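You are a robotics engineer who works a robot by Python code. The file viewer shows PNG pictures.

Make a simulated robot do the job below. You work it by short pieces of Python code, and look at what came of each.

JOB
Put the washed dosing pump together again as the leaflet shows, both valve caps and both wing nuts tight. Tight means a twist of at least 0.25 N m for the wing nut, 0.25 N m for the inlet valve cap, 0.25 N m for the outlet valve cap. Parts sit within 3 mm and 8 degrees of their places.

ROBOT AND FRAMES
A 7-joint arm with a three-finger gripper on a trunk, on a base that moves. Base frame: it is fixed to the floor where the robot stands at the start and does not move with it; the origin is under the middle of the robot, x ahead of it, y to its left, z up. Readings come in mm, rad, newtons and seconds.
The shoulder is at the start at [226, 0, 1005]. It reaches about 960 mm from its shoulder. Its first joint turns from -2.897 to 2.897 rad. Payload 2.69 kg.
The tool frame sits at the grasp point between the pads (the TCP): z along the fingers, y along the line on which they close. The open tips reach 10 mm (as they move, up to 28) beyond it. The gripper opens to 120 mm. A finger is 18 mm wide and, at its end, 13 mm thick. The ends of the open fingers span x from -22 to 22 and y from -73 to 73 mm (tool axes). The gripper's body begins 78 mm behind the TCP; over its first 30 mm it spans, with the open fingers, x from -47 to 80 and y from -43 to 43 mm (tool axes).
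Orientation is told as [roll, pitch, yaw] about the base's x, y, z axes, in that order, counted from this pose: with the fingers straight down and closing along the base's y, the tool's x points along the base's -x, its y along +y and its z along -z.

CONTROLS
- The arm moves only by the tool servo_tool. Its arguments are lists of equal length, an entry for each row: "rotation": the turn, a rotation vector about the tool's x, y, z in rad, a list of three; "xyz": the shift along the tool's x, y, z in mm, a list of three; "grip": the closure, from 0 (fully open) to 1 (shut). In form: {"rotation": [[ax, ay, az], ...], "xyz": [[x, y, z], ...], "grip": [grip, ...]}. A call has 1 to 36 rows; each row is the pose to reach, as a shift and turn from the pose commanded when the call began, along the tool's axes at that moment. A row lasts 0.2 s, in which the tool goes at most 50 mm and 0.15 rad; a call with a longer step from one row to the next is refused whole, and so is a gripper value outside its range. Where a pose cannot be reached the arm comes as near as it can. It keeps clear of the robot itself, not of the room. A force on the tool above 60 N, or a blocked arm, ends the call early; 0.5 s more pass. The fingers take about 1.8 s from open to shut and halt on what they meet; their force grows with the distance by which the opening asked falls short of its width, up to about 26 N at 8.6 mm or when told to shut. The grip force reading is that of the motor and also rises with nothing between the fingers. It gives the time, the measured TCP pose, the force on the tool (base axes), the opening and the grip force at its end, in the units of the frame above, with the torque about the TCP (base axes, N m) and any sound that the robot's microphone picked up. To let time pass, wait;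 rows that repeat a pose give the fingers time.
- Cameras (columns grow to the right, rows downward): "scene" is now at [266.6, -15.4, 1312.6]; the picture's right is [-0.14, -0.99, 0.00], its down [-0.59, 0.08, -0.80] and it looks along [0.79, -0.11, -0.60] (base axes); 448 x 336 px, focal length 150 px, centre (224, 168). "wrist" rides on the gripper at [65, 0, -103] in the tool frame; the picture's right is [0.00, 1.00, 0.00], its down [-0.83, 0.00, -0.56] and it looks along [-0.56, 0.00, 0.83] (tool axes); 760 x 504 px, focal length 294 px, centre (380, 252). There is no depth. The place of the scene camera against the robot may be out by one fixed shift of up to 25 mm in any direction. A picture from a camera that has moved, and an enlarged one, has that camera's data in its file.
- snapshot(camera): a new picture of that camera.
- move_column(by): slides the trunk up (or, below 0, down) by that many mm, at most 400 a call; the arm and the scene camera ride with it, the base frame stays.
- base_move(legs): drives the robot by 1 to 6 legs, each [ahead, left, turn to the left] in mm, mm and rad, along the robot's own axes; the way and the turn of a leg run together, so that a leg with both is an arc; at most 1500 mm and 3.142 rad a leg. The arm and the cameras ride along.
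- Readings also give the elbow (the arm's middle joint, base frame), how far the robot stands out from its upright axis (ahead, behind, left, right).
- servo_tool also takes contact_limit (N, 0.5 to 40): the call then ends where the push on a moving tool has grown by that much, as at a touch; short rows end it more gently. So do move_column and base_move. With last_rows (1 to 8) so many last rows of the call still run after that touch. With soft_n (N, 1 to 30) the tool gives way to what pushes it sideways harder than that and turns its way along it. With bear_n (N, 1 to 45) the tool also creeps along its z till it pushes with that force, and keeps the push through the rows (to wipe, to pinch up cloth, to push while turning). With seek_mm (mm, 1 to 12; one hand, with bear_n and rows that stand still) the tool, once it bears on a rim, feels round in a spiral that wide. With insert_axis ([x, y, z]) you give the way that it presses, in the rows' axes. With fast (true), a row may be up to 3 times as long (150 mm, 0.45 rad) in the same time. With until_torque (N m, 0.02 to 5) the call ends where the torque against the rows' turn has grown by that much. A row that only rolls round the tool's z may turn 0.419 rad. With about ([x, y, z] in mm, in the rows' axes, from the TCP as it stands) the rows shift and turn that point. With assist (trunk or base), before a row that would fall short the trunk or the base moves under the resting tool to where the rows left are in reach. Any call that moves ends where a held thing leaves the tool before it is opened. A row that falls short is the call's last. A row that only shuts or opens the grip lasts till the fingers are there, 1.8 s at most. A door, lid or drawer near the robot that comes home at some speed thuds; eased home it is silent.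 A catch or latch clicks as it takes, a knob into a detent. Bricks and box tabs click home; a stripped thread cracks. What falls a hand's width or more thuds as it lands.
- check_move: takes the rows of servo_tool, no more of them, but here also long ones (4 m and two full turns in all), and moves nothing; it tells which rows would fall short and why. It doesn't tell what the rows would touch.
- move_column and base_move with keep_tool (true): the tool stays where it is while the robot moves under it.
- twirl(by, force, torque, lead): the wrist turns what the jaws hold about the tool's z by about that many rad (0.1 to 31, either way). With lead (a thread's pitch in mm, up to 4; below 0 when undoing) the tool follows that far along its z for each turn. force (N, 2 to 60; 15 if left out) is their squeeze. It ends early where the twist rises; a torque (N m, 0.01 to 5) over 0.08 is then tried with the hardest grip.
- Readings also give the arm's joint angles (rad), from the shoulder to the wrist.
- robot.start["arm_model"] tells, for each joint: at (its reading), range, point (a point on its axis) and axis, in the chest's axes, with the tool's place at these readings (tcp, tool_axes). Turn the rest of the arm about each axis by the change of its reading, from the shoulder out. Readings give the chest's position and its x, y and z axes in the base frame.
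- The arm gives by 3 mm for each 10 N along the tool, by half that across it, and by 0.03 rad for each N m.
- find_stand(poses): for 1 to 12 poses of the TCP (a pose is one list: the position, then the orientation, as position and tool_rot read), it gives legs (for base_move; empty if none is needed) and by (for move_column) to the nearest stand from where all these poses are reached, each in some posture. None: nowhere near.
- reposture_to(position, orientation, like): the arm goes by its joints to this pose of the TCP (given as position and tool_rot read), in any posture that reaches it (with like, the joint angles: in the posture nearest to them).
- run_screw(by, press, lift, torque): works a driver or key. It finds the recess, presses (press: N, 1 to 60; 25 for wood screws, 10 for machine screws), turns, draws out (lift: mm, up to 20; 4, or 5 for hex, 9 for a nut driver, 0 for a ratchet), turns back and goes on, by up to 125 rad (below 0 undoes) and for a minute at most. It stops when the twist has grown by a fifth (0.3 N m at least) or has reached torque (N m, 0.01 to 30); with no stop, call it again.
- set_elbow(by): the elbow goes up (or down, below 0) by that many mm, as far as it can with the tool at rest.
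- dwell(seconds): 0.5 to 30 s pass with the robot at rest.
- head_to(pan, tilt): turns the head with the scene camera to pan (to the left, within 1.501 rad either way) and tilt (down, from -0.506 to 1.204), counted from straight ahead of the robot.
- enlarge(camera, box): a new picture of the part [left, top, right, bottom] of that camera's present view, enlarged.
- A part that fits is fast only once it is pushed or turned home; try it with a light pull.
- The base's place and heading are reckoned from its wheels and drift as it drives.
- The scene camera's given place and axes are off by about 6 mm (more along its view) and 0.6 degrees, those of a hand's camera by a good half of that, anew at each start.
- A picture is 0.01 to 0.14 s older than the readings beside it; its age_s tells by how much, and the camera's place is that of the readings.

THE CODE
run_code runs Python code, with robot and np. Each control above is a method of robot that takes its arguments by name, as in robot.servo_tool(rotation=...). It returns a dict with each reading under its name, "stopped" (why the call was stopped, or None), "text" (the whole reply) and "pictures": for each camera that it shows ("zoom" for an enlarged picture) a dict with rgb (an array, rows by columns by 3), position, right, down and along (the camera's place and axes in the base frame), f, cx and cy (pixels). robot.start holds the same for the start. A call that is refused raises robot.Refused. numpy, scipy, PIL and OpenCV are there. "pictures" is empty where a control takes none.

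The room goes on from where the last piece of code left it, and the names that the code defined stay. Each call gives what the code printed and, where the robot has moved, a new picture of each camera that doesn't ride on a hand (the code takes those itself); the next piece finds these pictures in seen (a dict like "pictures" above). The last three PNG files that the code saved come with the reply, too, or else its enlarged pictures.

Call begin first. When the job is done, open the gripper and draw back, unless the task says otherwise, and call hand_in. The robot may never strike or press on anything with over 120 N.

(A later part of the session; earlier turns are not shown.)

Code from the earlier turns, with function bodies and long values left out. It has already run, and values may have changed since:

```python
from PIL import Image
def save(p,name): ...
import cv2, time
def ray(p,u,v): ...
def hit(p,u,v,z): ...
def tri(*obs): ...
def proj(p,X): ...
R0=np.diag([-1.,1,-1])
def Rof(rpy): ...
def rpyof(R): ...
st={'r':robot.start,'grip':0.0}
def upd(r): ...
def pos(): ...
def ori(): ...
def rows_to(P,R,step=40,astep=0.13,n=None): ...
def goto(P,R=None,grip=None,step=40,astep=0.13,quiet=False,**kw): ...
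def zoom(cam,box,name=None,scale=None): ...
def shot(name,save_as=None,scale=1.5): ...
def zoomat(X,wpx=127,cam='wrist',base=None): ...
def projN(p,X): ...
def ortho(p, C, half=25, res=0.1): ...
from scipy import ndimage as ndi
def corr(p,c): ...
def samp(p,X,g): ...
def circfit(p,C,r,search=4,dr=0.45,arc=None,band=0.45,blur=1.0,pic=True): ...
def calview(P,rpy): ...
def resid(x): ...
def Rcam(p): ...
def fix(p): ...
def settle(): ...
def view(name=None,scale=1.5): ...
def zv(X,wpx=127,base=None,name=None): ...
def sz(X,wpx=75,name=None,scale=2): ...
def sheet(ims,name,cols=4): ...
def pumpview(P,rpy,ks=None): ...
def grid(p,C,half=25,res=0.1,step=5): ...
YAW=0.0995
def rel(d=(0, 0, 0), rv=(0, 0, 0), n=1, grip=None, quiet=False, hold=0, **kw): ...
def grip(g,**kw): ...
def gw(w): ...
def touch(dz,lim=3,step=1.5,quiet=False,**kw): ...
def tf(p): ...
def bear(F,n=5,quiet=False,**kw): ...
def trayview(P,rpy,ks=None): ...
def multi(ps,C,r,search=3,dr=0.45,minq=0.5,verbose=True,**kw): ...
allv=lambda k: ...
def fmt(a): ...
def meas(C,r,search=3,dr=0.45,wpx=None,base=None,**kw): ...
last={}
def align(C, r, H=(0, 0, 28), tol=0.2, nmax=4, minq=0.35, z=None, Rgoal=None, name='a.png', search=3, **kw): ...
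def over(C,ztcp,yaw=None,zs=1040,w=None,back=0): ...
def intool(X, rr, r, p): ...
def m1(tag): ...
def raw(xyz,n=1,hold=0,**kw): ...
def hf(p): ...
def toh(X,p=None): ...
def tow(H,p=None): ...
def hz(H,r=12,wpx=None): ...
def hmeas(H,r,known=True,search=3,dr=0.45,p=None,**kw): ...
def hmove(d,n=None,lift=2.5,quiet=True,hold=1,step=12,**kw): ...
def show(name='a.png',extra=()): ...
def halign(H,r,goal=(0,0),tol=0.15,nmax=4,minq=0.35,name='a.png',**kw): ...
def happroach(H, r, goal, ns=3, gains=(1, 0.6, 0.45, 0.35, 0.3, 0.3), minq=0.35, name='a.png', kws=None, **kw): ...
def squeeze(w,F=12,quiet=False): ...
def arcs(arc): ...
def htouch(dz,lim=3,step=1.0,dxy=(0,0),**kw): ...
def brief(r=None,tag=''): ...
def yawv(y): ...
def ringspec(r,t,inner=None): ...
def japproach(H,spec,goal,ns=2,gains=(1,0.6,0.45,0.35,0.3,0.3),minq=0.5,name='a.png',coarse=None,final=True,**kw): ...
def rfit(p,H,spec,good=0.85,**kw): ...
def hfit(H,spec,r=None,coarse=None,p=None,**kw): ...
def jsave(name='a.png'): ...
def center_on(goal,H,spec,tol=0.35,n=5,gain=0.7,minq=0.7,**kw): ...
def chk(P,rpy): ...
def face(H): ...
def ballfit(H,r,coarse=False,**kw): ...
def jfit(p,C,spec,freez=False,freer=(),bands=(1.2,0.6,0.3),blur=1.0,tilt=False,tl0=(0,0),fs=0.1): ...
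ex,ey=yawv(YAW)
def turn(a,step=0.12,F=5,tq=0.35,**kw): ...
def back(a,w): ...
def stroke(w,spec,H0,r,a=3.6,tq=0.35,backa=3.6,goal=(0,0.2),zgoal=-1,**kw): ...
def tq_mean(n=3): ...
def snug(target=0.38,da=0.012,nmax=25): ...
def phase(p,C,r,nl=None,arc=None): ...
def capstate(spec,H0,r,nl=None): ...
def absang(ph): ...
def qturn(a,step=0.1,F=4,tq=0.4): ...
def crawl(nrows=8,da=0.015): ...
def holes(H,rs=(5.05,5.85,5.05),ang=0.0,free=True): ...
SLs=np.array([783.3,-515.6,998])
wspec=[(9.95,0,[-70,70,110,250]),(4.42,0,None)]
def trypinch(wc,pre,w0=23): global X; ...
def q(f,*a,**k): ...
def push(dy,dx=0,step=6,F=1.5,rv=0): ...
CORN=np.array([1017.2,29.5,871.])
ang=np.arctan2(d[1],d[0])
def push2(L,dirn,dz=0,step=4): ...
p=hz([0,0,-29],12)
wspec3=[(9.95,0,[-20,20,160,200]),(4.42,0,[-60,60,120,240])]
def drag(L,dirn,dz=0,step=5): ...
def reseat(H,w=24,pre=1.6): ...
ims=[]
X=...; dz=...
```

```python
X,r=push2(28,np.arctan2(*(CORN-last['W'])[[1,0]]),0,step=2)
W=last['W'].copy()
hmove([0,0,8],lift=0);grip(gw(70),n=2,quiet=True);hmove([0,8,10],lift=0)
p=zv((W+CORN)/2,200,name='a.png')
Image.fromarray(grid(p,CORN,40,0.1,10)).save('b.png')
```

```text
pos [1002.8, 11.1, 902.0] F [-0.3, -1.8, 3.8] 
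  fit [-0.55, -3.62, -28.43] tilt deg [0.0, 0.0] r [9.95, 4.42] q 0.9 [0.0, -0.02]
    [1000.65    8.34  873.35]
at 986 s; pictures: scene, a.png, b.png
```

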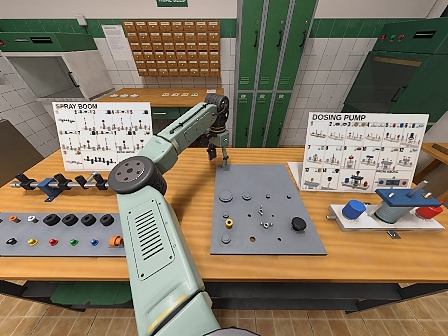

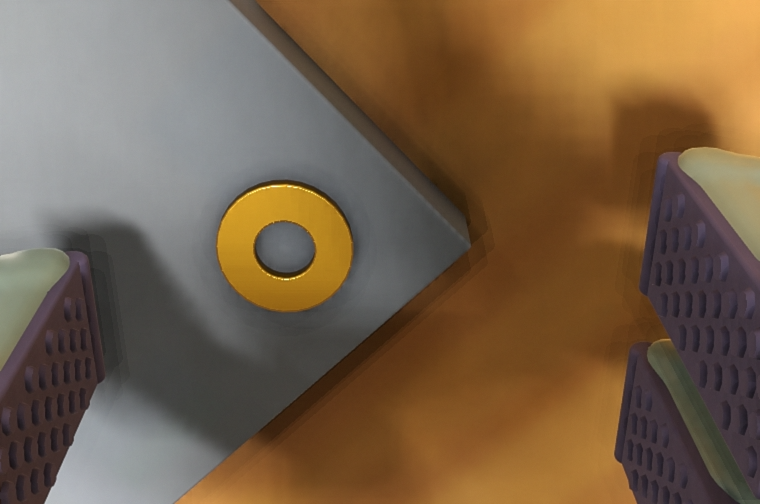

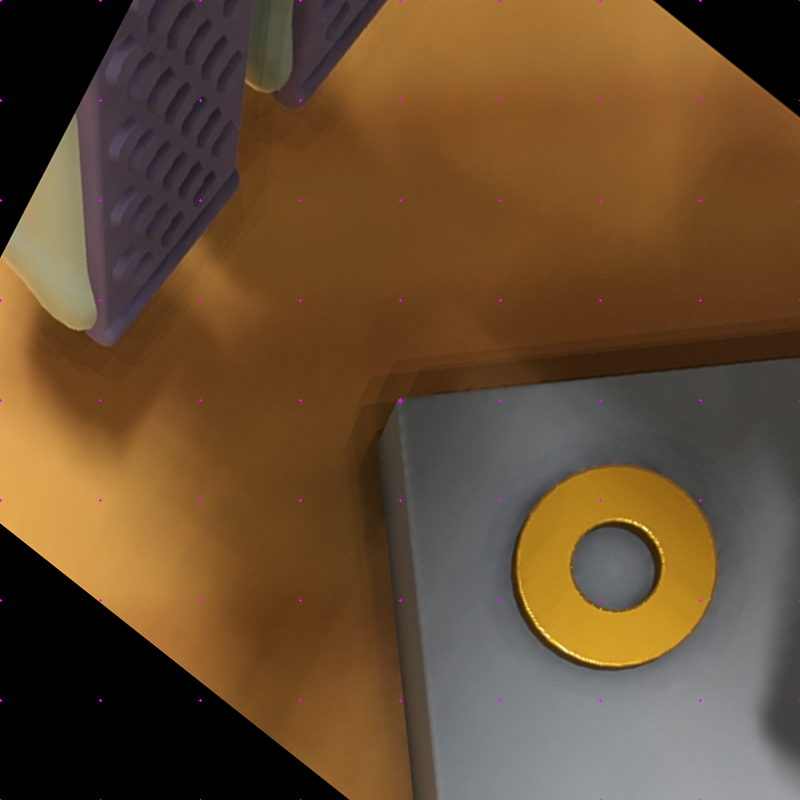

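```python
TY=0.107;tx=np.array([np.cos(TY),np.sin(TY),0]);ty=np.array([-np.sin(TY),np.cos(TY),0]);dg=(tx+ty)/2**.5;dl=(ty-tx)/2**.5;DA=TY+np.pi/4
def wcorner(W0,wpx=160,name=None,band=1.5,s0=17,s1=30):
    p=zv((np.array(W0)+CORN)/2-dg*4,wpx)
    C=circfit(p,W0,9.95,search=3,pic=False)[0]
    Wc=q(rfit,p,C,[(9.95,0,None),(4.42,0,None)],freez=True);jq=last['jq']
    z=Wc[2]-2
    # carry the known corner along the ray to this plane
    K=hit(p,*proj(p,CORN),z)
    g=cv2.GaussianBlur(p['rgb'].astype(np.float32),(0,0),1.0);off=[]
    for n,a in ((tx,ty),(ty,tx)):
        s=np.linspace(s0,s1,20);t=np.arange(-band,band+1e-6,0.05)
        X=K-a*s[:,None,None]+n*t[None,:,None]
        u,ok=samp(p,X+n*0.12,g);v,_=samp(p,X-n*0.12,g)
        e=(np.linalg.norm(u-v,axis=2)*ok).mean(0);off.append(t[np.argmax(ndi.gaussian_filter1d(e,1.5))])
    K=K+tx*off[0]+ty*off[1]
    d=K-Wc;print('washer',fmt(Wc),'q',round(jq,2),'corner',fmt(K),'off',fmt(off),'c',round(d@dg,2),'lat',round(d@dl,2),'a,b',round(d@tx,2),round(d@ty,2))
    im=ortho(p,K,32,0.08).copy();n=im.shape[0]
    for P in [K]+[K-tx*s for s in (10,20,30)]+[K-ty*s for s in (10,20,30)]:
        cv2.circle(im,(int(round((n-1)/2-(P[1]-K[1])/0.08)),int(round((n-1)/2-(P[0]-K[0])/0.08))),2,(255,0,255),-1)
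    if name: Image.fromarray(im).save(name)
    return Wc,K,d
Wc,K,d=wcorner(W,name='a.png')
def seat_at(Wc,w=24,pre=1.4):
    H=toh(Wc);hmove([H[0],H[1],0],lift=0);grip(gw(w),n=2,quiet=True);hmove([0,0,H[2]+35],lift=0)
    X=q(hfit,[0,0,-35],wspec,freez=True,coarse=(9.95,0))
    X=q(center_on,[0,-0.5],X,wspec,tol=0.7,n=2,freez=True)
    r=q(htouch,12,2.0)
    r=hmove([0,0,-pre],lift=0,hold=3)
    X=q(hfit,[0,-0.5,-26.5],wspec,freez=True);print('seat',fmt(X),fmt(last['W']),round(last['jq'],2),r['wrist_force'])
    return X
X=seat_at(Wc)
tgt=d-dg*13;L=np.linalg.norm(tgt[:2])+(X[1]+3.3)
X,r=push2(L,np.arctan2(tgt[1],tgt[0]),0,step=1.2)
W=last['W'].copy()
hmove([0,0,8],lift=0);grip(gw(70),n=2,quiet=True);hmove([0,0,10],lift=0)
Wc,K,d=wcorner(W,name='b.png')
```

```text
washer [1000.21, 8.26, 872.29] q 0.82 corner [1017.44, 29.81, 870.29] off [0.0, 0.45] c 27.59 lat 0.11 a,b 19.43 19.59
seat [0.47, 0.63, -27.12] [1000.0, 8.25, 872.81] 0.99 [0.0, 0.1, 2.4]
pos [1012.8, 22.6, 900.6] F [-1.2, -1.1, 4.8] 
  fit [0.1, -3.04, -27.31] tilt deg [0.0, 0.0] r [9.95, 4.42] q 0.92 [0.03, -0.02]
    [1010.16   20.13  872.94]
washer [1010.53, 21.37, 873.27] q 0.92 corner [1018.2, 30.99, 871.27] off [1.25, 1.3] c 12.3 lat 0.06 a,b 8.66 8.74
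at 998 s; pictures: scene, a.png, b.png
```

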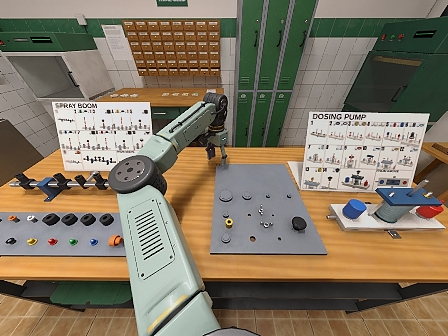

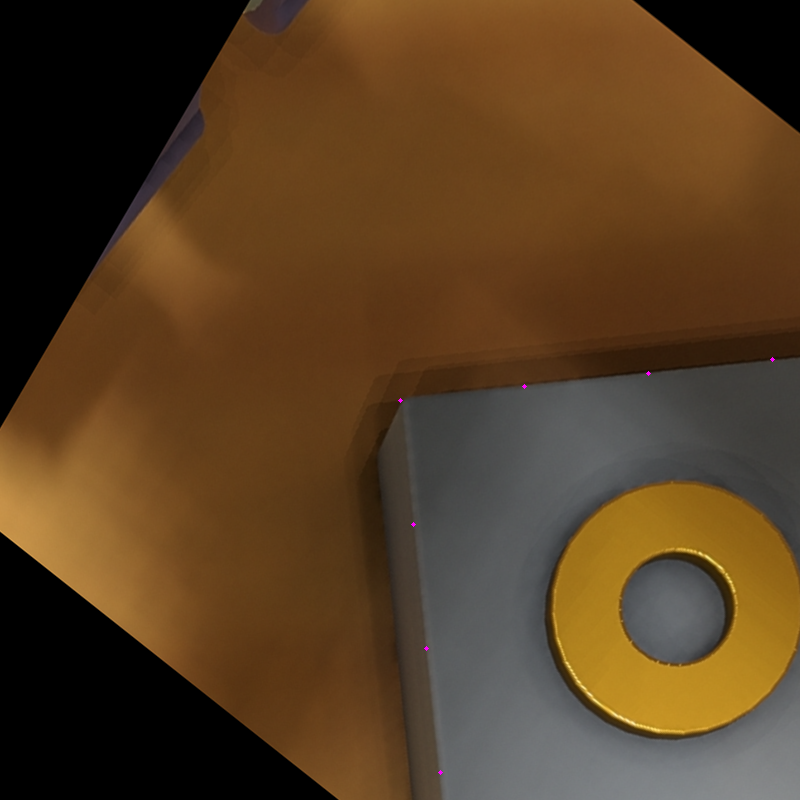

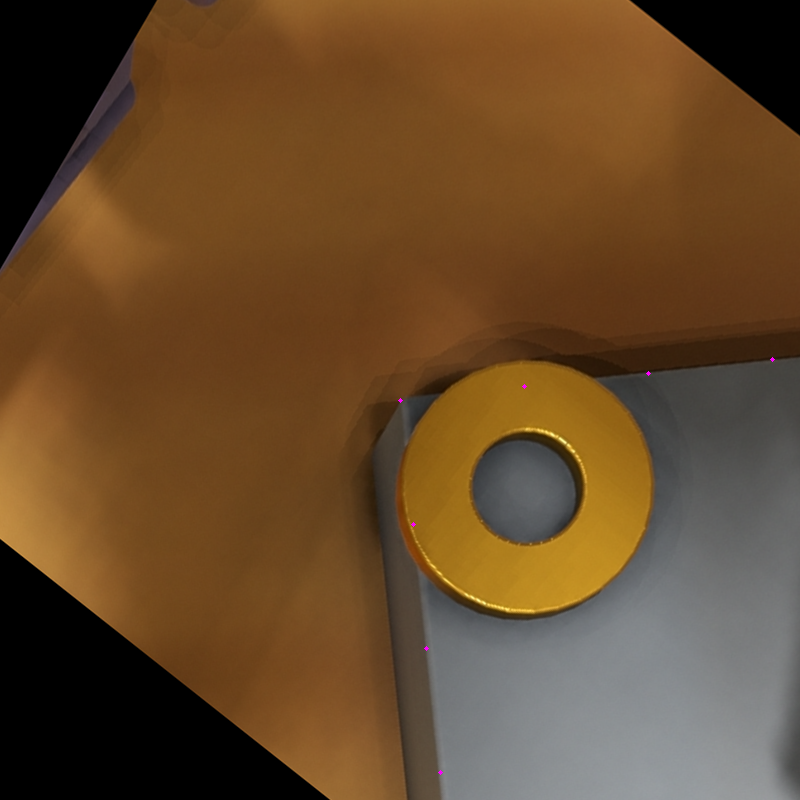

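```python
CORN=K.copy()
H=toh(Wc);print(H)
hmove([H[0],H[1]+9.5,0],lift=0);grip(gw(42),n=2,quiet=True);hmove([0,0,H[2]+35],lift=0)
X=hfit([0,-9.5,-35],wspec,freez=True,coarse=(9.95,0))
X=center_on([0,-9.3],X,wspec,tol=0.7,n=2,freez=True)
htouch(12,2.0)
hmove([0,0,-1.0],lift=0,hold=3,quiet=False)
X=hfit([0,-9.3,-26.8],wspec,freez=True)
Wc,K,d=wcorner(last['W'],name='a.png',s0=15,s1=22)
grip(gw(31),n=3)
X=hfit([0,-7,-26.8],wspec,freez=True,coarse=(9.95,0))
Wc,K,d=wcorner(last['W'],name='b.png',s0=15,s1=22)
```

```text
[  0.43  -3.75 -44.22]
  fit [0.03, -8.91, -33.88] tilt deg [0.0, 0.0] r [9.95, 4.42] q 0.85 [0.0, 0.0]
  fit [0.04, -8.91, -33.91] tilt deg [0.0, 0.0] r [9.95, 4.42] q 0.85 [0.0, 0.0]
 t 1002.7 pos [1014.3, 26.3, 900.7] rot [0.003, 0.001, -0.671] F [-0.2, -0.3, 0.7] T [-0.04, 0.04, 0.0] w 41.5 gf 0.1 STOP:stopped in row 10: the force on the tool changed by as much as was asked
 t 1003.6 pos [1014.3, 26.3, 900.7] rot [0.002, -0.001, -0.671] F [0.7, 0.6, 2.5] T [-0.06, 0.05, 0.03] w 41.5 gf 0.0 
    mean force: [0.43, -0.12, 2.16]
  fit [0.33, -8.4, -27.28] tilt deg [0.0, 0.0] r [9.95, 4.42] q 0.89 [0.01, -0.02]
washer [1009.25, 20.36, 873.95] q 0.94 corner [1016.99, 30.02, 871.95] off [-1.05, -1.05] c 12.38 lat 0.04 a,b 8.72 8.78
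 t 1004.6 pos [1014.0, 26.0, 900.8] rot [-0.001, -0.003, -0.671] F [-0.9, -0.1, 2.6] T [-0.04, 0.03, -0.01] w 31.0 gf 0.2 
    mean force: [-0.14, -0.21, 3.14]
  fit [0.4, -6.17, -27.55] tilt deg [0.0, 0.0] r [9.95, 4.42] q 0.87 [0.02, -0.02]
washer [1010.76, 21.6, 873.28] q 0.9 corner [1017.36, 29.85, 871.28] off [-0.95, -1.05] c 10.56 lat 0.04 a,b 7.44 7.5
at 1005 s; pictures: scene, a.png, b.png
```

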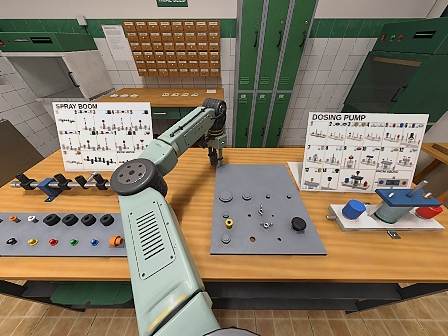

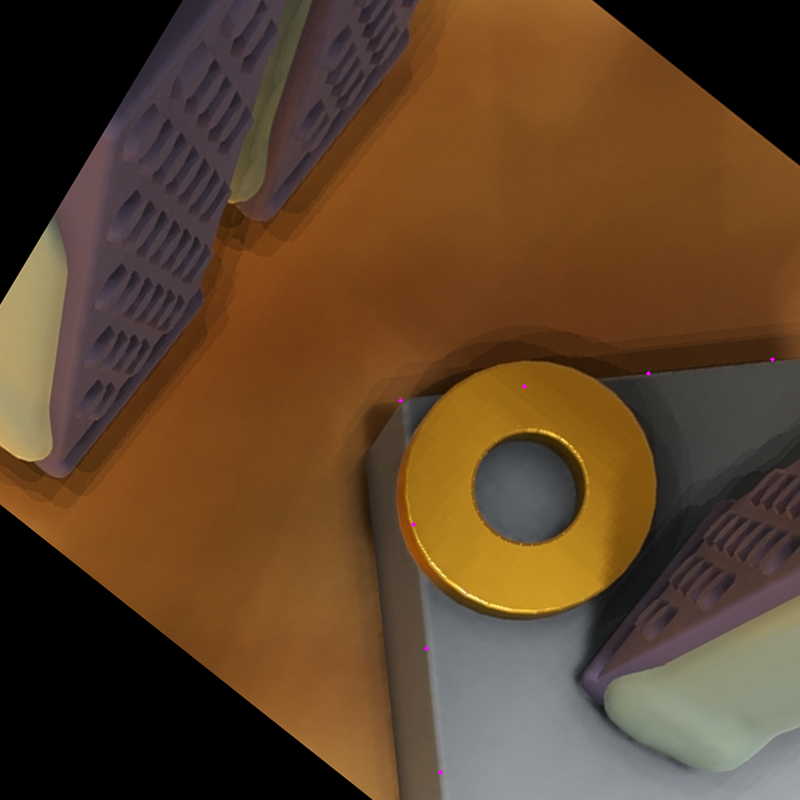

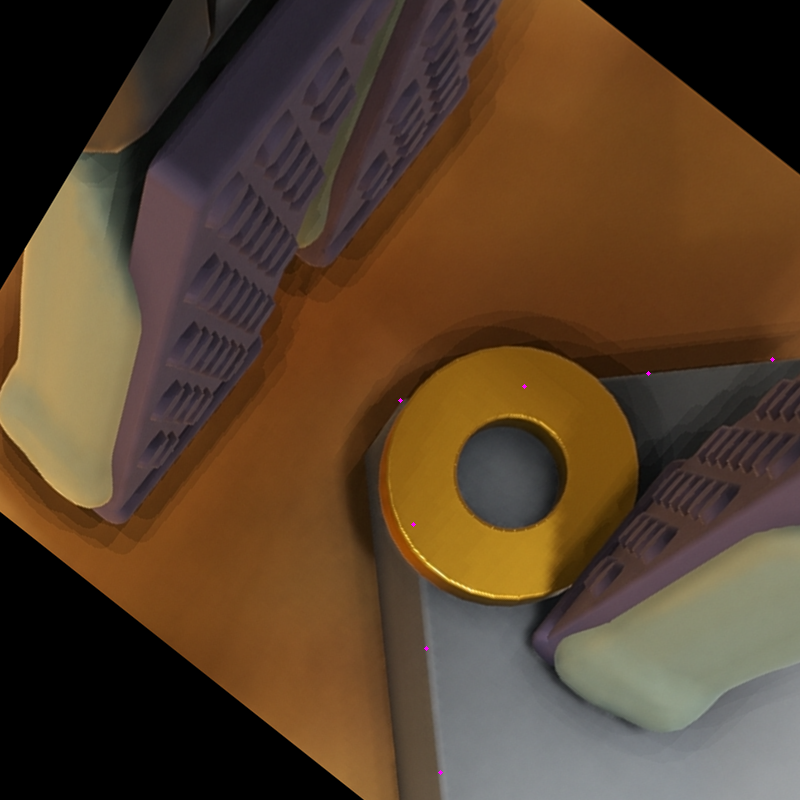

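```python
CORN=K.copy()
grip(gw(27.5),n=3)
X=hfit([0,-4.5,-27.3],wspec,freez=True,coarse=(9.95,0))
Wc,K,d=wcorner(last['W'],name='a.png',s0=15,s1=20)
grip(gw(24),n=3)
X=hfit([0,-2.8,-27.3],wspec,freez=True,coarse=(9.95,0))
Wc,K,d=wcorner(last['W'],name='b.png',s0=22,s1=28)
```

```text
t 1005.4 pos [1014.9, 28.4, 900.4] rot [-0.003, -0.003, -0.671] F [0.3, -0.5, 3.3] T [-0.07, 0.0, -0.01] w 27.5 gf 0.0 
    mean force: [-0.07, -0.67, 3.2]
  fit [0.55, -4.63, -28.17] tilt deg [0.0, 0.0] r [9.95, 4.42] q 0.9 [0.01, -0.02]
washer [1012.64, 24.17, 873.07] q 0.86 corner [1017.91, 30.69, 871.07] off [0.55, 0.85] c 8.37 lat -0.01 a,b 5.93 5.91
 t 1006.2 pos [1014.6, 28.1, 900.5] rot [-0.003, -0.004, -0.671] F [-0.3, -0.8, 4.7] T [-0.1, 0.03, 0.02] w 23.5 gf 0.3 
    mean force: [0.13, -0.39, 4.17]
  fit [0.6, -3.08, -28.37] tilt deg [0.0, 0.0] r [9.95, 4.42] q 0.9 [0.02, -0.03]
washer [1013.33, 25.31, 872.26] q 0.88 corner [1017.82, 31.06, 870.26] off [0.2, 1.5] c 7.29 lat 0.11 a,b 5.08 5.24
at 1006 s; pictures: scene, a.png, b.png
```

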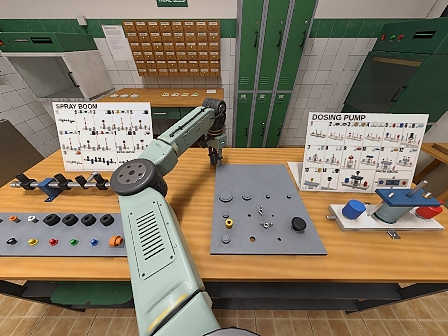

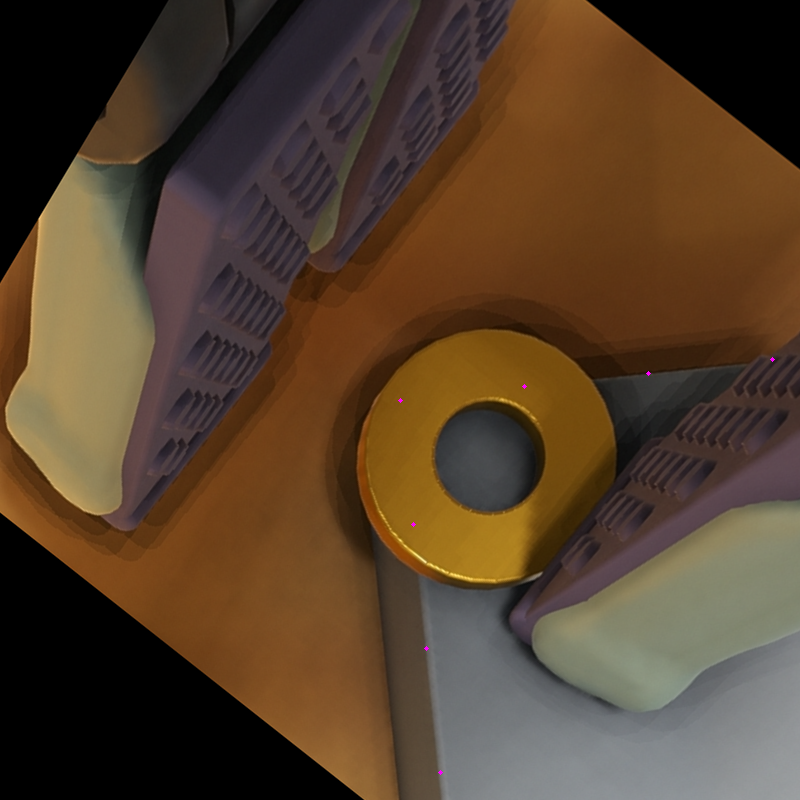

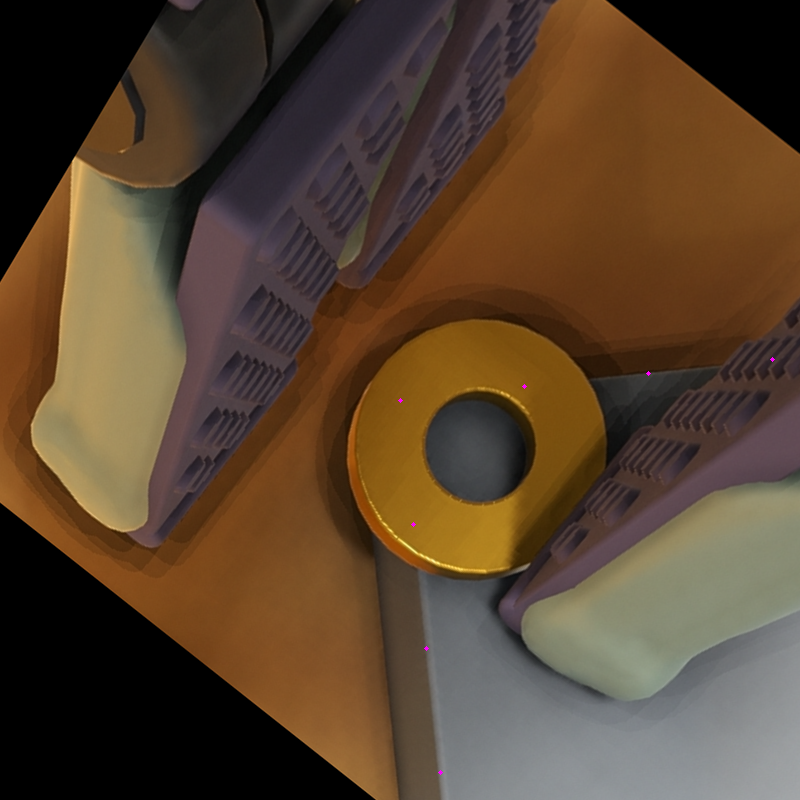

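```python
hmove([0,0,8],n=4,lift=0);grip(gw(30),n=2,quiet=True);hmove([0,0,30],lift=0)
PIT=np.radians(22)
RW=Rof([0,PIT,DA])
GH=np.array([6.5,0,-25.2])   # washer top centre wanted in hand frame
def tcp_for(Wtop,R,H=GH): return np.array(Wtop)-R@R0@np.array(H)
P=tcp_for(Wc,RW)+[0,0,30]
print(P);print(chk(P,[0,PIT,DA]))
goto(P,RW,astep=0.1);settle()
print(st['r']['text'])
CORN=np.array([1017.6,30.3,871])
Wc,K,d=wcorner(Wc,name='a.png',s0=15,s1=25)
view('b.png')
```

```text
[1015.47   27.96  928.06]
every row is in reach
None
 t 1012.9 pos [1015.5, 28.2, 927.7] rot [0.005, 0.376, 0.891] F [0.5, -0.5, 0.4] T [0.0, -0.03, -0.02] w 29.5 gf 0.0 
time: 1013.4
position: [1015.5, 28.2, 927.8]
tool_rot: [0.004, 0.374, 0.891]
wrist_force: [0.1, -0.3, -1.0]
mean force: [-0.04, -0.02, -0.25]
wrist_torque: [0.0, 0.03, 0.0]
gripper_width: 29.5
gripper_force: 0.1
joint angles: [-0.517, 1.716, 1.473, 0.717, -1.927, -1.937, -1.089]
elbow: [713.6, 99.6, 1083.6]
trunk travel left (down, up): [-606.0, 7.0]
robot x, y, heading: [178.1, -101.2, 0.106]
stands out: [959.0, 306.0, 306.0, 306.0]
chest position: [304.5, -87.8, 1029.8]
chest axes: [[0.995, 0.1003, 0.0], [-0.1003, 0.995, 0.0], [0.0, 0.0, 1.0]]
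head pan, tilt: [0.0, 0.7]
washer [1014.02, 24.23, 869.84] q 0.53 corner [1017.98, 29.71, 867.84] off [0.0, -0.95] c 6.76 lat 0.35 a,b 4.53 5.03
at 1013 s; pictures: scene, a.png, b.png
```

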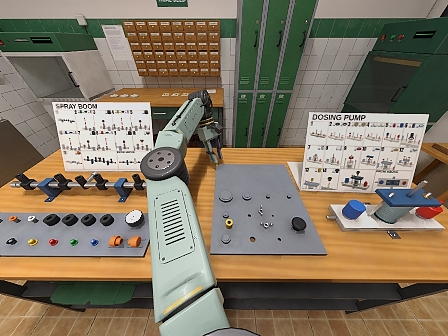

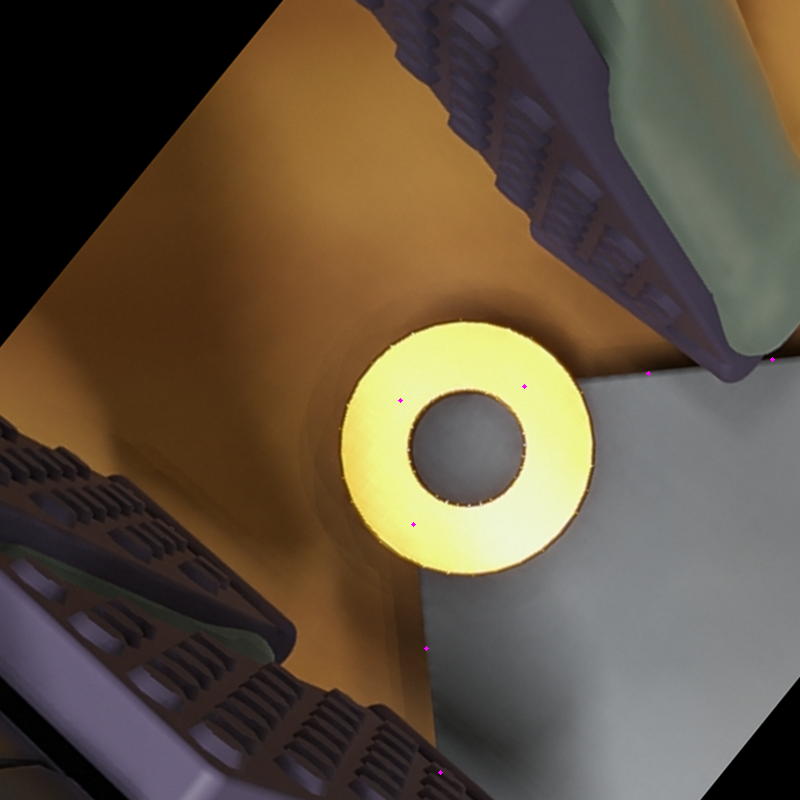

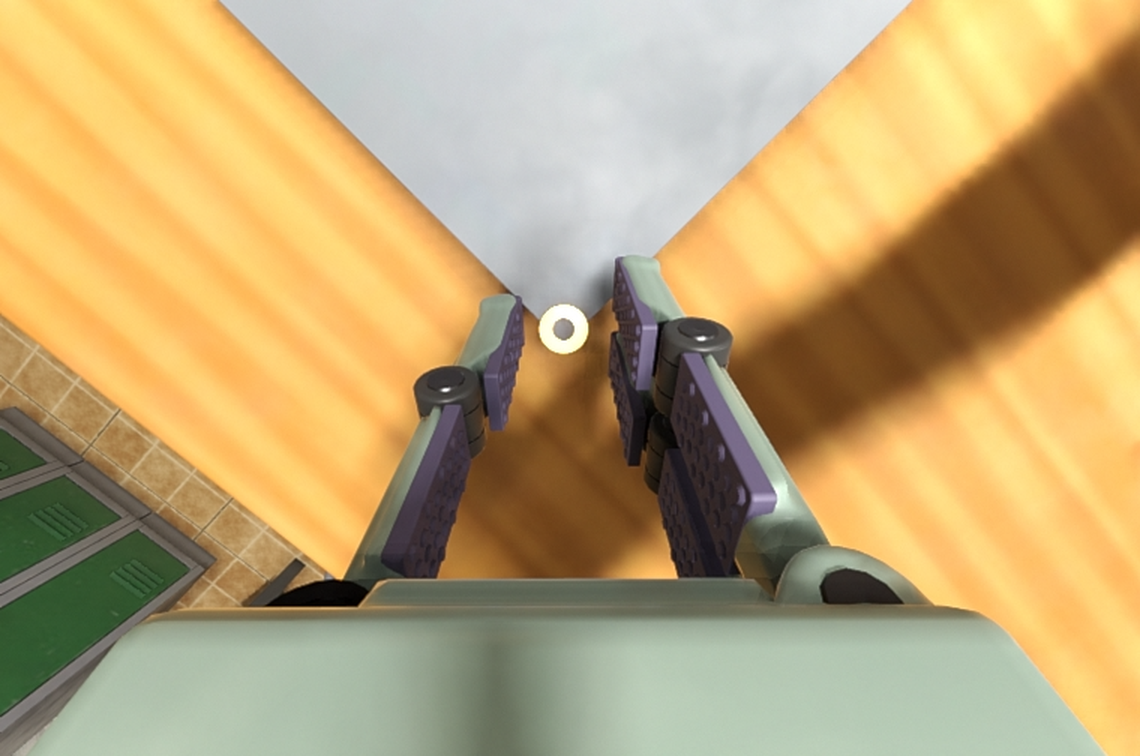

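```python
GH=np.array([6.2,0,-25.3])
def wmeas(W0,z=873.0):
    p=zv(W0,127);W0=np.r_[W0[:2],z]
    C=circfit(p,W0,10.0,search=3,pic=False)[0]
    Wc=q(rfit,p,C,[(10.05,0,None),(4.42,0,None)],freer=(0,1))
    H=toh(Wc,p);print('W',fmt(Wc),'H',fmt(H),'r',fmt(last['rs']),'q',round(last['jq'],2))
    e=Wc-tow(GH,p)
    return Wc,e
Wc,e=wmeas(Wc);print(e)
rel([e[0],e[1],e[2]+8],n=3,hold=1,quiet=True)
grip(gw(23),n=2,quiet=True)
Wc,e=wmeas(Wc);print(e)
if np.hypot(*e[:2])>0.5:
    rel([e[0],e[1],-2],n=2,hold=1,quiet=True)
    Wc,e=wmeas(Wc);print(e)
Image.fromarray(last['jim']).save('a.png')
```

```text
W [1013.78, 23.96, 873.0] H [15.84, -1.54, -52.69] r [9.76, 4.57] q 1.0
[  0.43  -1.71 -29.02]
W [1013.28, 24.15, 873.0] H [9.8, -0.15, -33.0] r [9.8, 4.59] q 1.0
[ 0.43  0.34 -8.48]
W [1014.65, 23.98, 873.0] H [8.87, -0.11, -30.78] r [9.74, 4.57] q 1.0
[ 0.37  0.31 -6.08]
at 1016 s; pictures: scene, a.png
```

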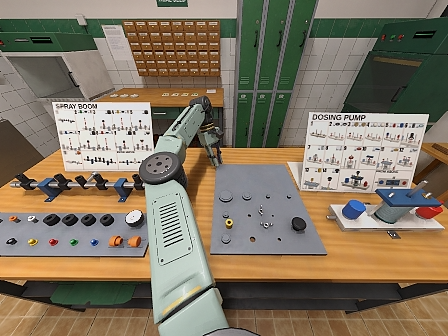

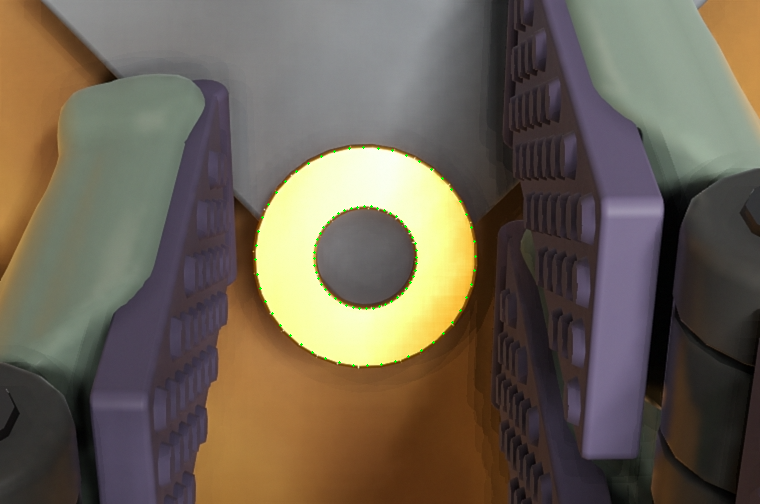

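```python
r=rel([e[0]*0.5,e[1]*0.5,-8],n=12,contact_limit=2.0)
settle();brief()
Wc,e=wmeas(Wc);print(e)
Image.fromarray(last['jim']).save('a.png')
```

```text
t 1018.9 pos [1014.9, 26.6, 897.0] rot [0.002, 0.374, 0.9] F [0.0, -0.1, 0.1] T [0.02, 0.01, 0.02] w 22.5 gf 0.0 STOP:stopped in row 12: the force on the tool changed by as much as was asked
 t 1019.4 pos [1014.9, 26.6, 897.1] rot [0.002, 0.374, 0.9] F [0.8, -0.6, 0.5] T [0.04, 0.0, -0.01] w 22.5 gf 0.1 
    mean force: [-0.06, -0.26, 0.3]
W [1012.91, 23.6, 873.0] H [5.87, 0.17, -24.7] r [9.75, 4.58] q 1.0
[-0.18  0.03  0.68]
at 1019 s; pictures: scene, a.png
```

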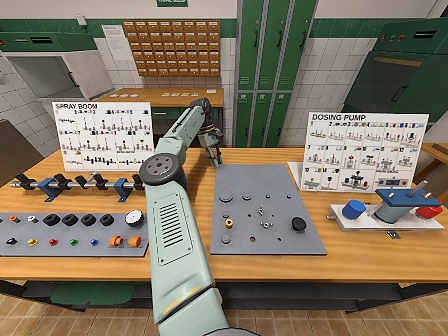

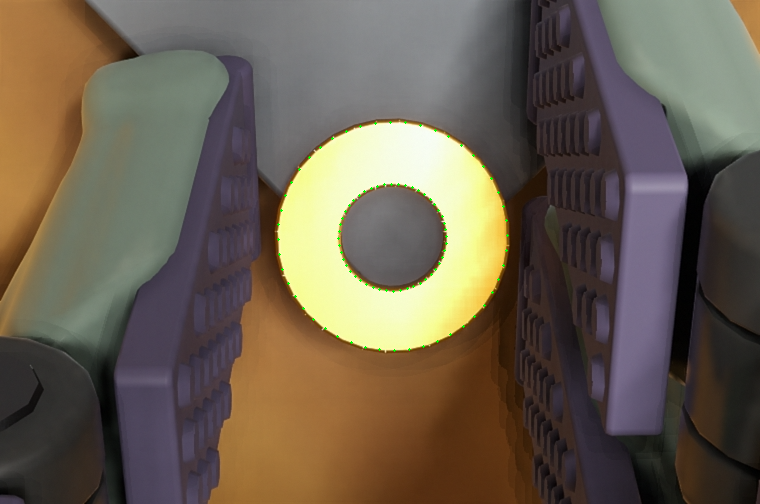

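```python
r=grip(gw(16.5),n=3)
Wc,e=wmeas(Wc);print(e);a=last['jim'].copy()
if r['gripper_width']>18:
    r=rel([0,0,6],n=3,hold=1)
    p=hz([6,0,-25],12)
    sheet([a,p['rgb']],'a.png',2)
else: Image.fromarray(a).save('a.png')
```

```text
t 1020.4 pos [1016.2, 26.4, 898.6] rot [0.005, 0.373, 0.897] F [1.1, 2.0, 0.9] T [-0.01, -0.01, 0.05] w 18.9 gf 4.5 
    mean force: [0.35, 0.95, 1.08]
W [1013.3, 23.26, 873.0] H [5.77, 0.03, -25.82] r [9.79, 4.59] q 0.95
[-0.39 -0.44 -0.32]
 t 1021.4 pos [1016.2, 25.9, 905.0] rot [0.004, 0.376, 0.899] F [0.4, -0.7, -0.4] T [0.0, -0.01, 0.03] w 18.9 gf 5.1
at 1021 s; pictures: scene, a.png
```

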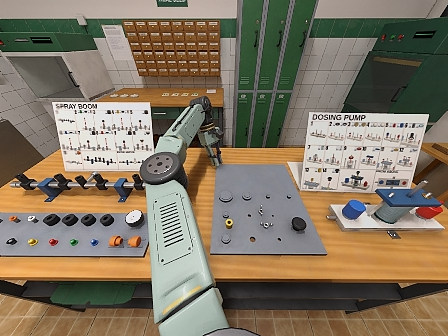

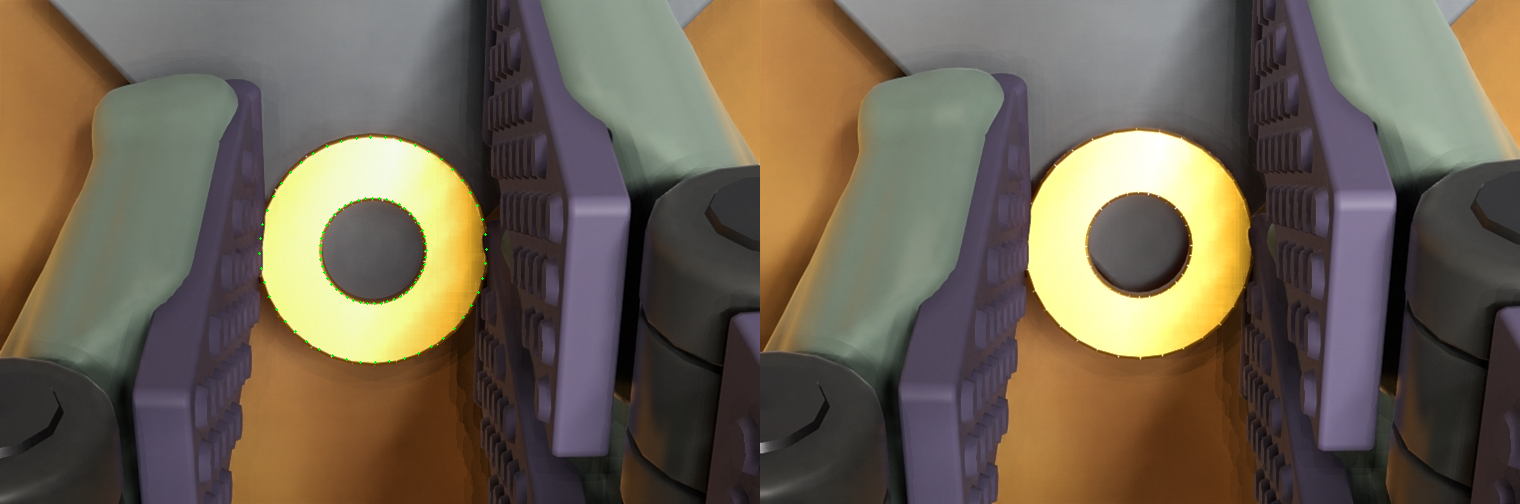

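```python
rel([0,0,10],n=2,quiet=True)
rel(-dg*50,n=4,hold=1)
wspec4=[(9.77,0,[-65,65,115,245]),(4.58,0,None)]
ims=[]
for i in range(3):
    X=hfit([5.4,0,-25.5],wspec4,freez=True,tilt=True,tl0=(0,-PIT));ims.append(last['jim'].copy())
    r=upd(robot.dwell(seconds=3));print(r['gripper_width'],r['gripper_force'])
sheet([ims[0],ims[-1]],'a.png',2)
```

```text
t 1023.5 pos [984.0, -12.4, 913.2] rot [0.004, 0.374, 0.898] F [0.4, 0.2, -0.4] T [0.04, 0.0, 0.0] w 18.9 gf 4.8 
  fit [5.64, 0.02, -25.58] tilt deg [-0.58, -21.61] r [9.77, 4.58] q 1.0 [0.0, -0.0]
18.9 4.6
  fit [5.62, 0.02, -25.54] tilt deg [-0.3, -21.33] r [9.77, 4.58] q 1.0 [-0.0, 0.0]
18.9 4.6
  fit [5.62, 0.02, -25.55] tilt deg [-0.32, -21.41] r [9.77, 4.58] q 1.0 [-0.0, -0.0]
18.9 4.3
at 1033 s; pictures: scene, a.png
```

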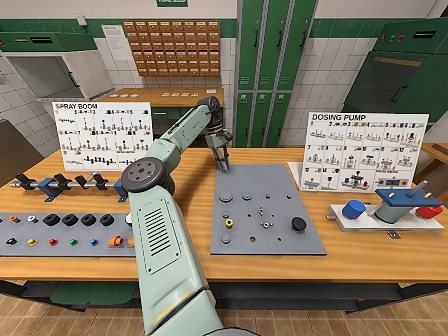

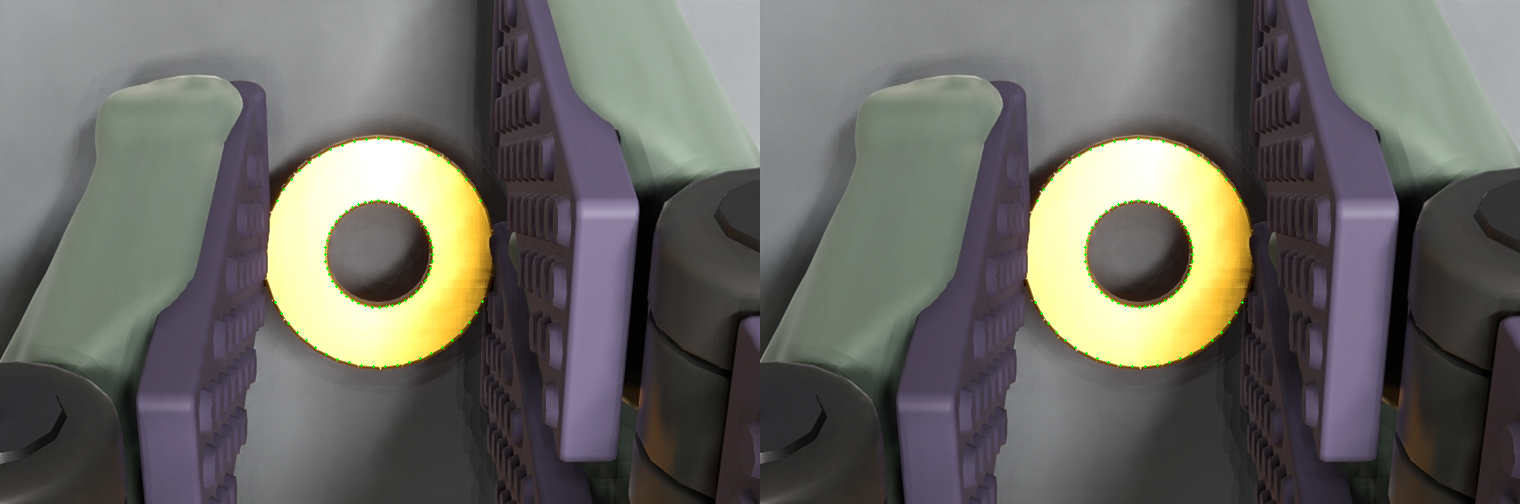

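```python
RW2=Rof([0,PIT,YAW])
goto([900,-30,950],RW2,step=20,astep=0.08)
r=upd(robot.base_move(legs=[[-85,-170,0]]));brief(r);print([l for l in r['text'].split('\n') if 'robot x' in l])
X=hfit([5.6,0,-25.5],wspec4,freez=True,tilt=True,tl0=(0,-PIT))
Image.fromarray(last['jim']).save('a.png')
for P in ([720,-400,1080],[785,-515,1075],[785,-515,1015]):
    chk(P,[0,PIT,YAW])
```

```text
t 1035.0 pos [901.9, -29.8, 950.6] rot [0.003, 0.388, 0.093] F [0.8, -0.6, -0.6] T [-0.01, 0.01, 0.02] w 18.9 gf 4.6 
 t 1037.2 pos [833.8, -210.6, 952.8] rot [-0.006, 0.387, 0.09] F [0.6, -0.1, -0.2] T [-0.02, 0.02, 0.0] w 18.9 gf 5.4 
['robot x, y, heading: [108.9, -280.3, 0.097]']
  fit [5.33, 0.03, -24.99] tilt deg [1.34, -20.49] r [9.77, 4.58] q 0.95 [0.0, -0.02]
every row is in reach
every row is in reach
every row is in reach
at 1037 s; pictures: scene, a.png
```

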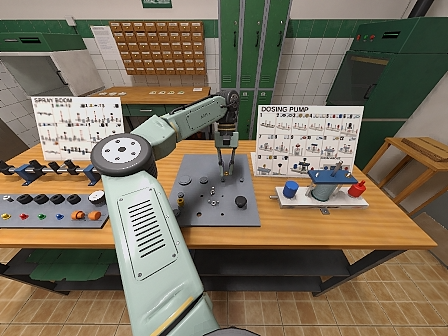

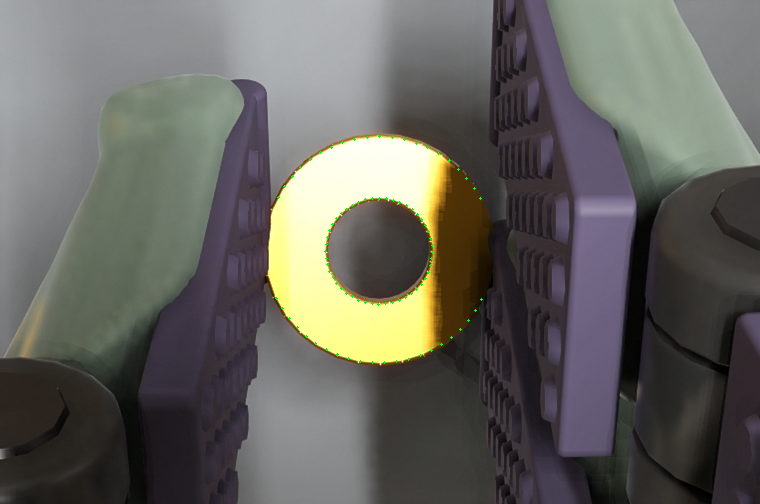

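```python
HW=np.array([5.5,0.02,-25.4])
goto([760,-330,1000],RW2,step=20,quiet=True)
goto([765,-400,1060],RW2,step=20,quiet=True)
P=tcp_for(np.r_[SLs[:2],1035]+ex*12,RW2,HW);print(P)
goto(P,RW2,step=15);settle()
p=view('a.png')
z=zv(SLs,160,name='b.png')
print(SLs,proj(z,SLs))
```

```text
[ 799.64 -513.99 1060.61]
 t 1042.8 pos [800.1, -514.3, 1060.9] rot [0.004, 0.38, 0.102] F [-0.5, 0.9, 0.2] T [0.01, -0.03, -0.02] w 18.9 gf 4.8 
[ 783.3 -515.6  998. ] [382.17 250.28]
at 1043 s; pictures: scene, a.png, b.png
```

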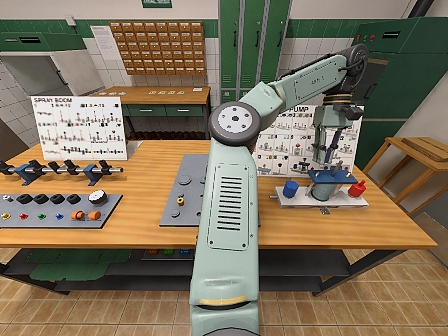

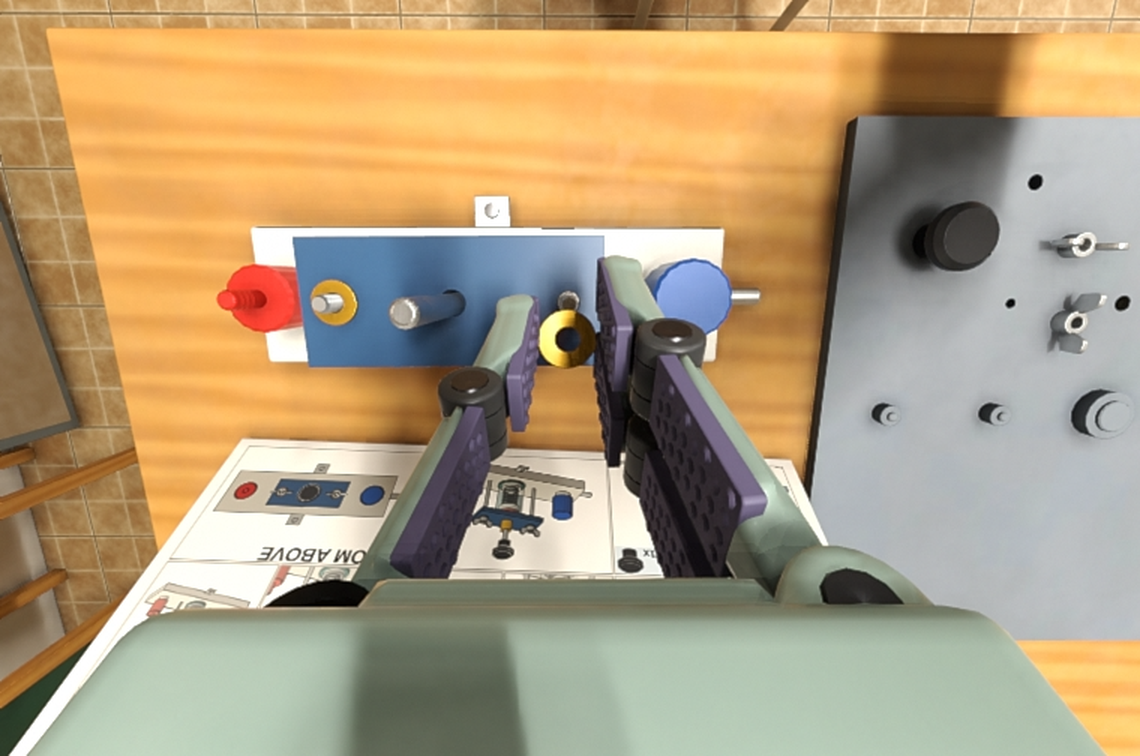

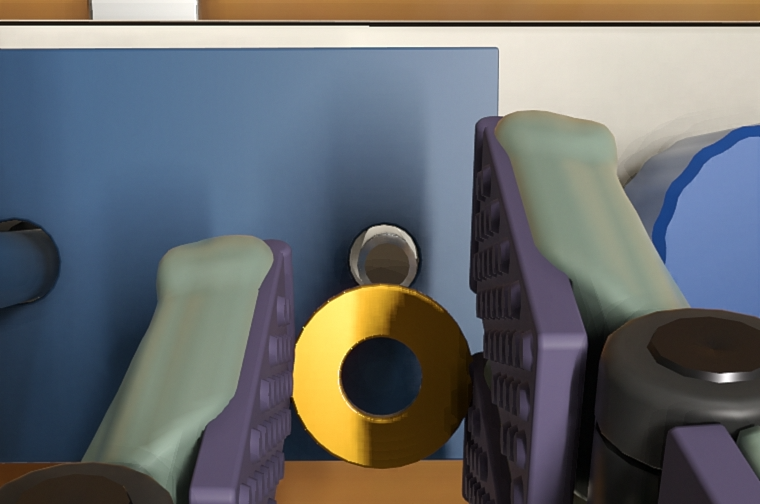

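```python
def smeas(S0,search=2,wpx=127):
    p=zv(S0,wpx)
    C=circfit(p,S0,3.0,search=search,dr=0.2,pic=False)[0] if search else np.array(S0,float)
    S=rfit(p,C,[(3.0,0,None)],freer=(0,));return S,p
S,p=smeas(hit(z,385,263,998.));a=last['jim'].copy()
X=hfit(HW,[(9.95,0,[-65,65,115,245]),(4.42,0,None)],freez=True,tilt=True,tl0=(0,-PIT));b=last['jim'].copy()
e=S-tow(HW,p);print(S,e)
rel([e[0],e[1],e[2]+14],n=4,hold=1,quiet=True)
rel([0,0,-8],n=3,hold=1)
S2,p=smeas(S,search=1.6);c=last['jim'].copy()
e=S2-tow(HW,p);print(S2,e)
sheet([a,b,c],'a.png',2)
```

```text
fit [785.25, -514.75, 998.0] tilt deg [0.0, 0.0] r [2.96] q 0.79 [-0.0]
  fit [6.18, -0.02, -26.56] tilt deg [7.48, -28.17] r [9.95, 4.42] q 0.82 [-0.02, 0.08]
[ 785.25 -514.75  998.  ] [-10.13  -0.15 -37.97]
 t 1045.4 pos [790.2, -514.9, 1028.1] rot [0.004, 0.38, 0.102] F [0.2, 0.3, -0.1] T [0.02, 0.01, -0.02] w 18.9 gf 5.0 
  fit [784.75, -514.71, 998.0] tilt deg [0.0, 0.0] r [2.98] q 0.8 [-0.0]
[ 784.75 -514.71  998.  ] [-0.61  0.27 -5.66]
at 1045 s; pictures: scene, a.png
```

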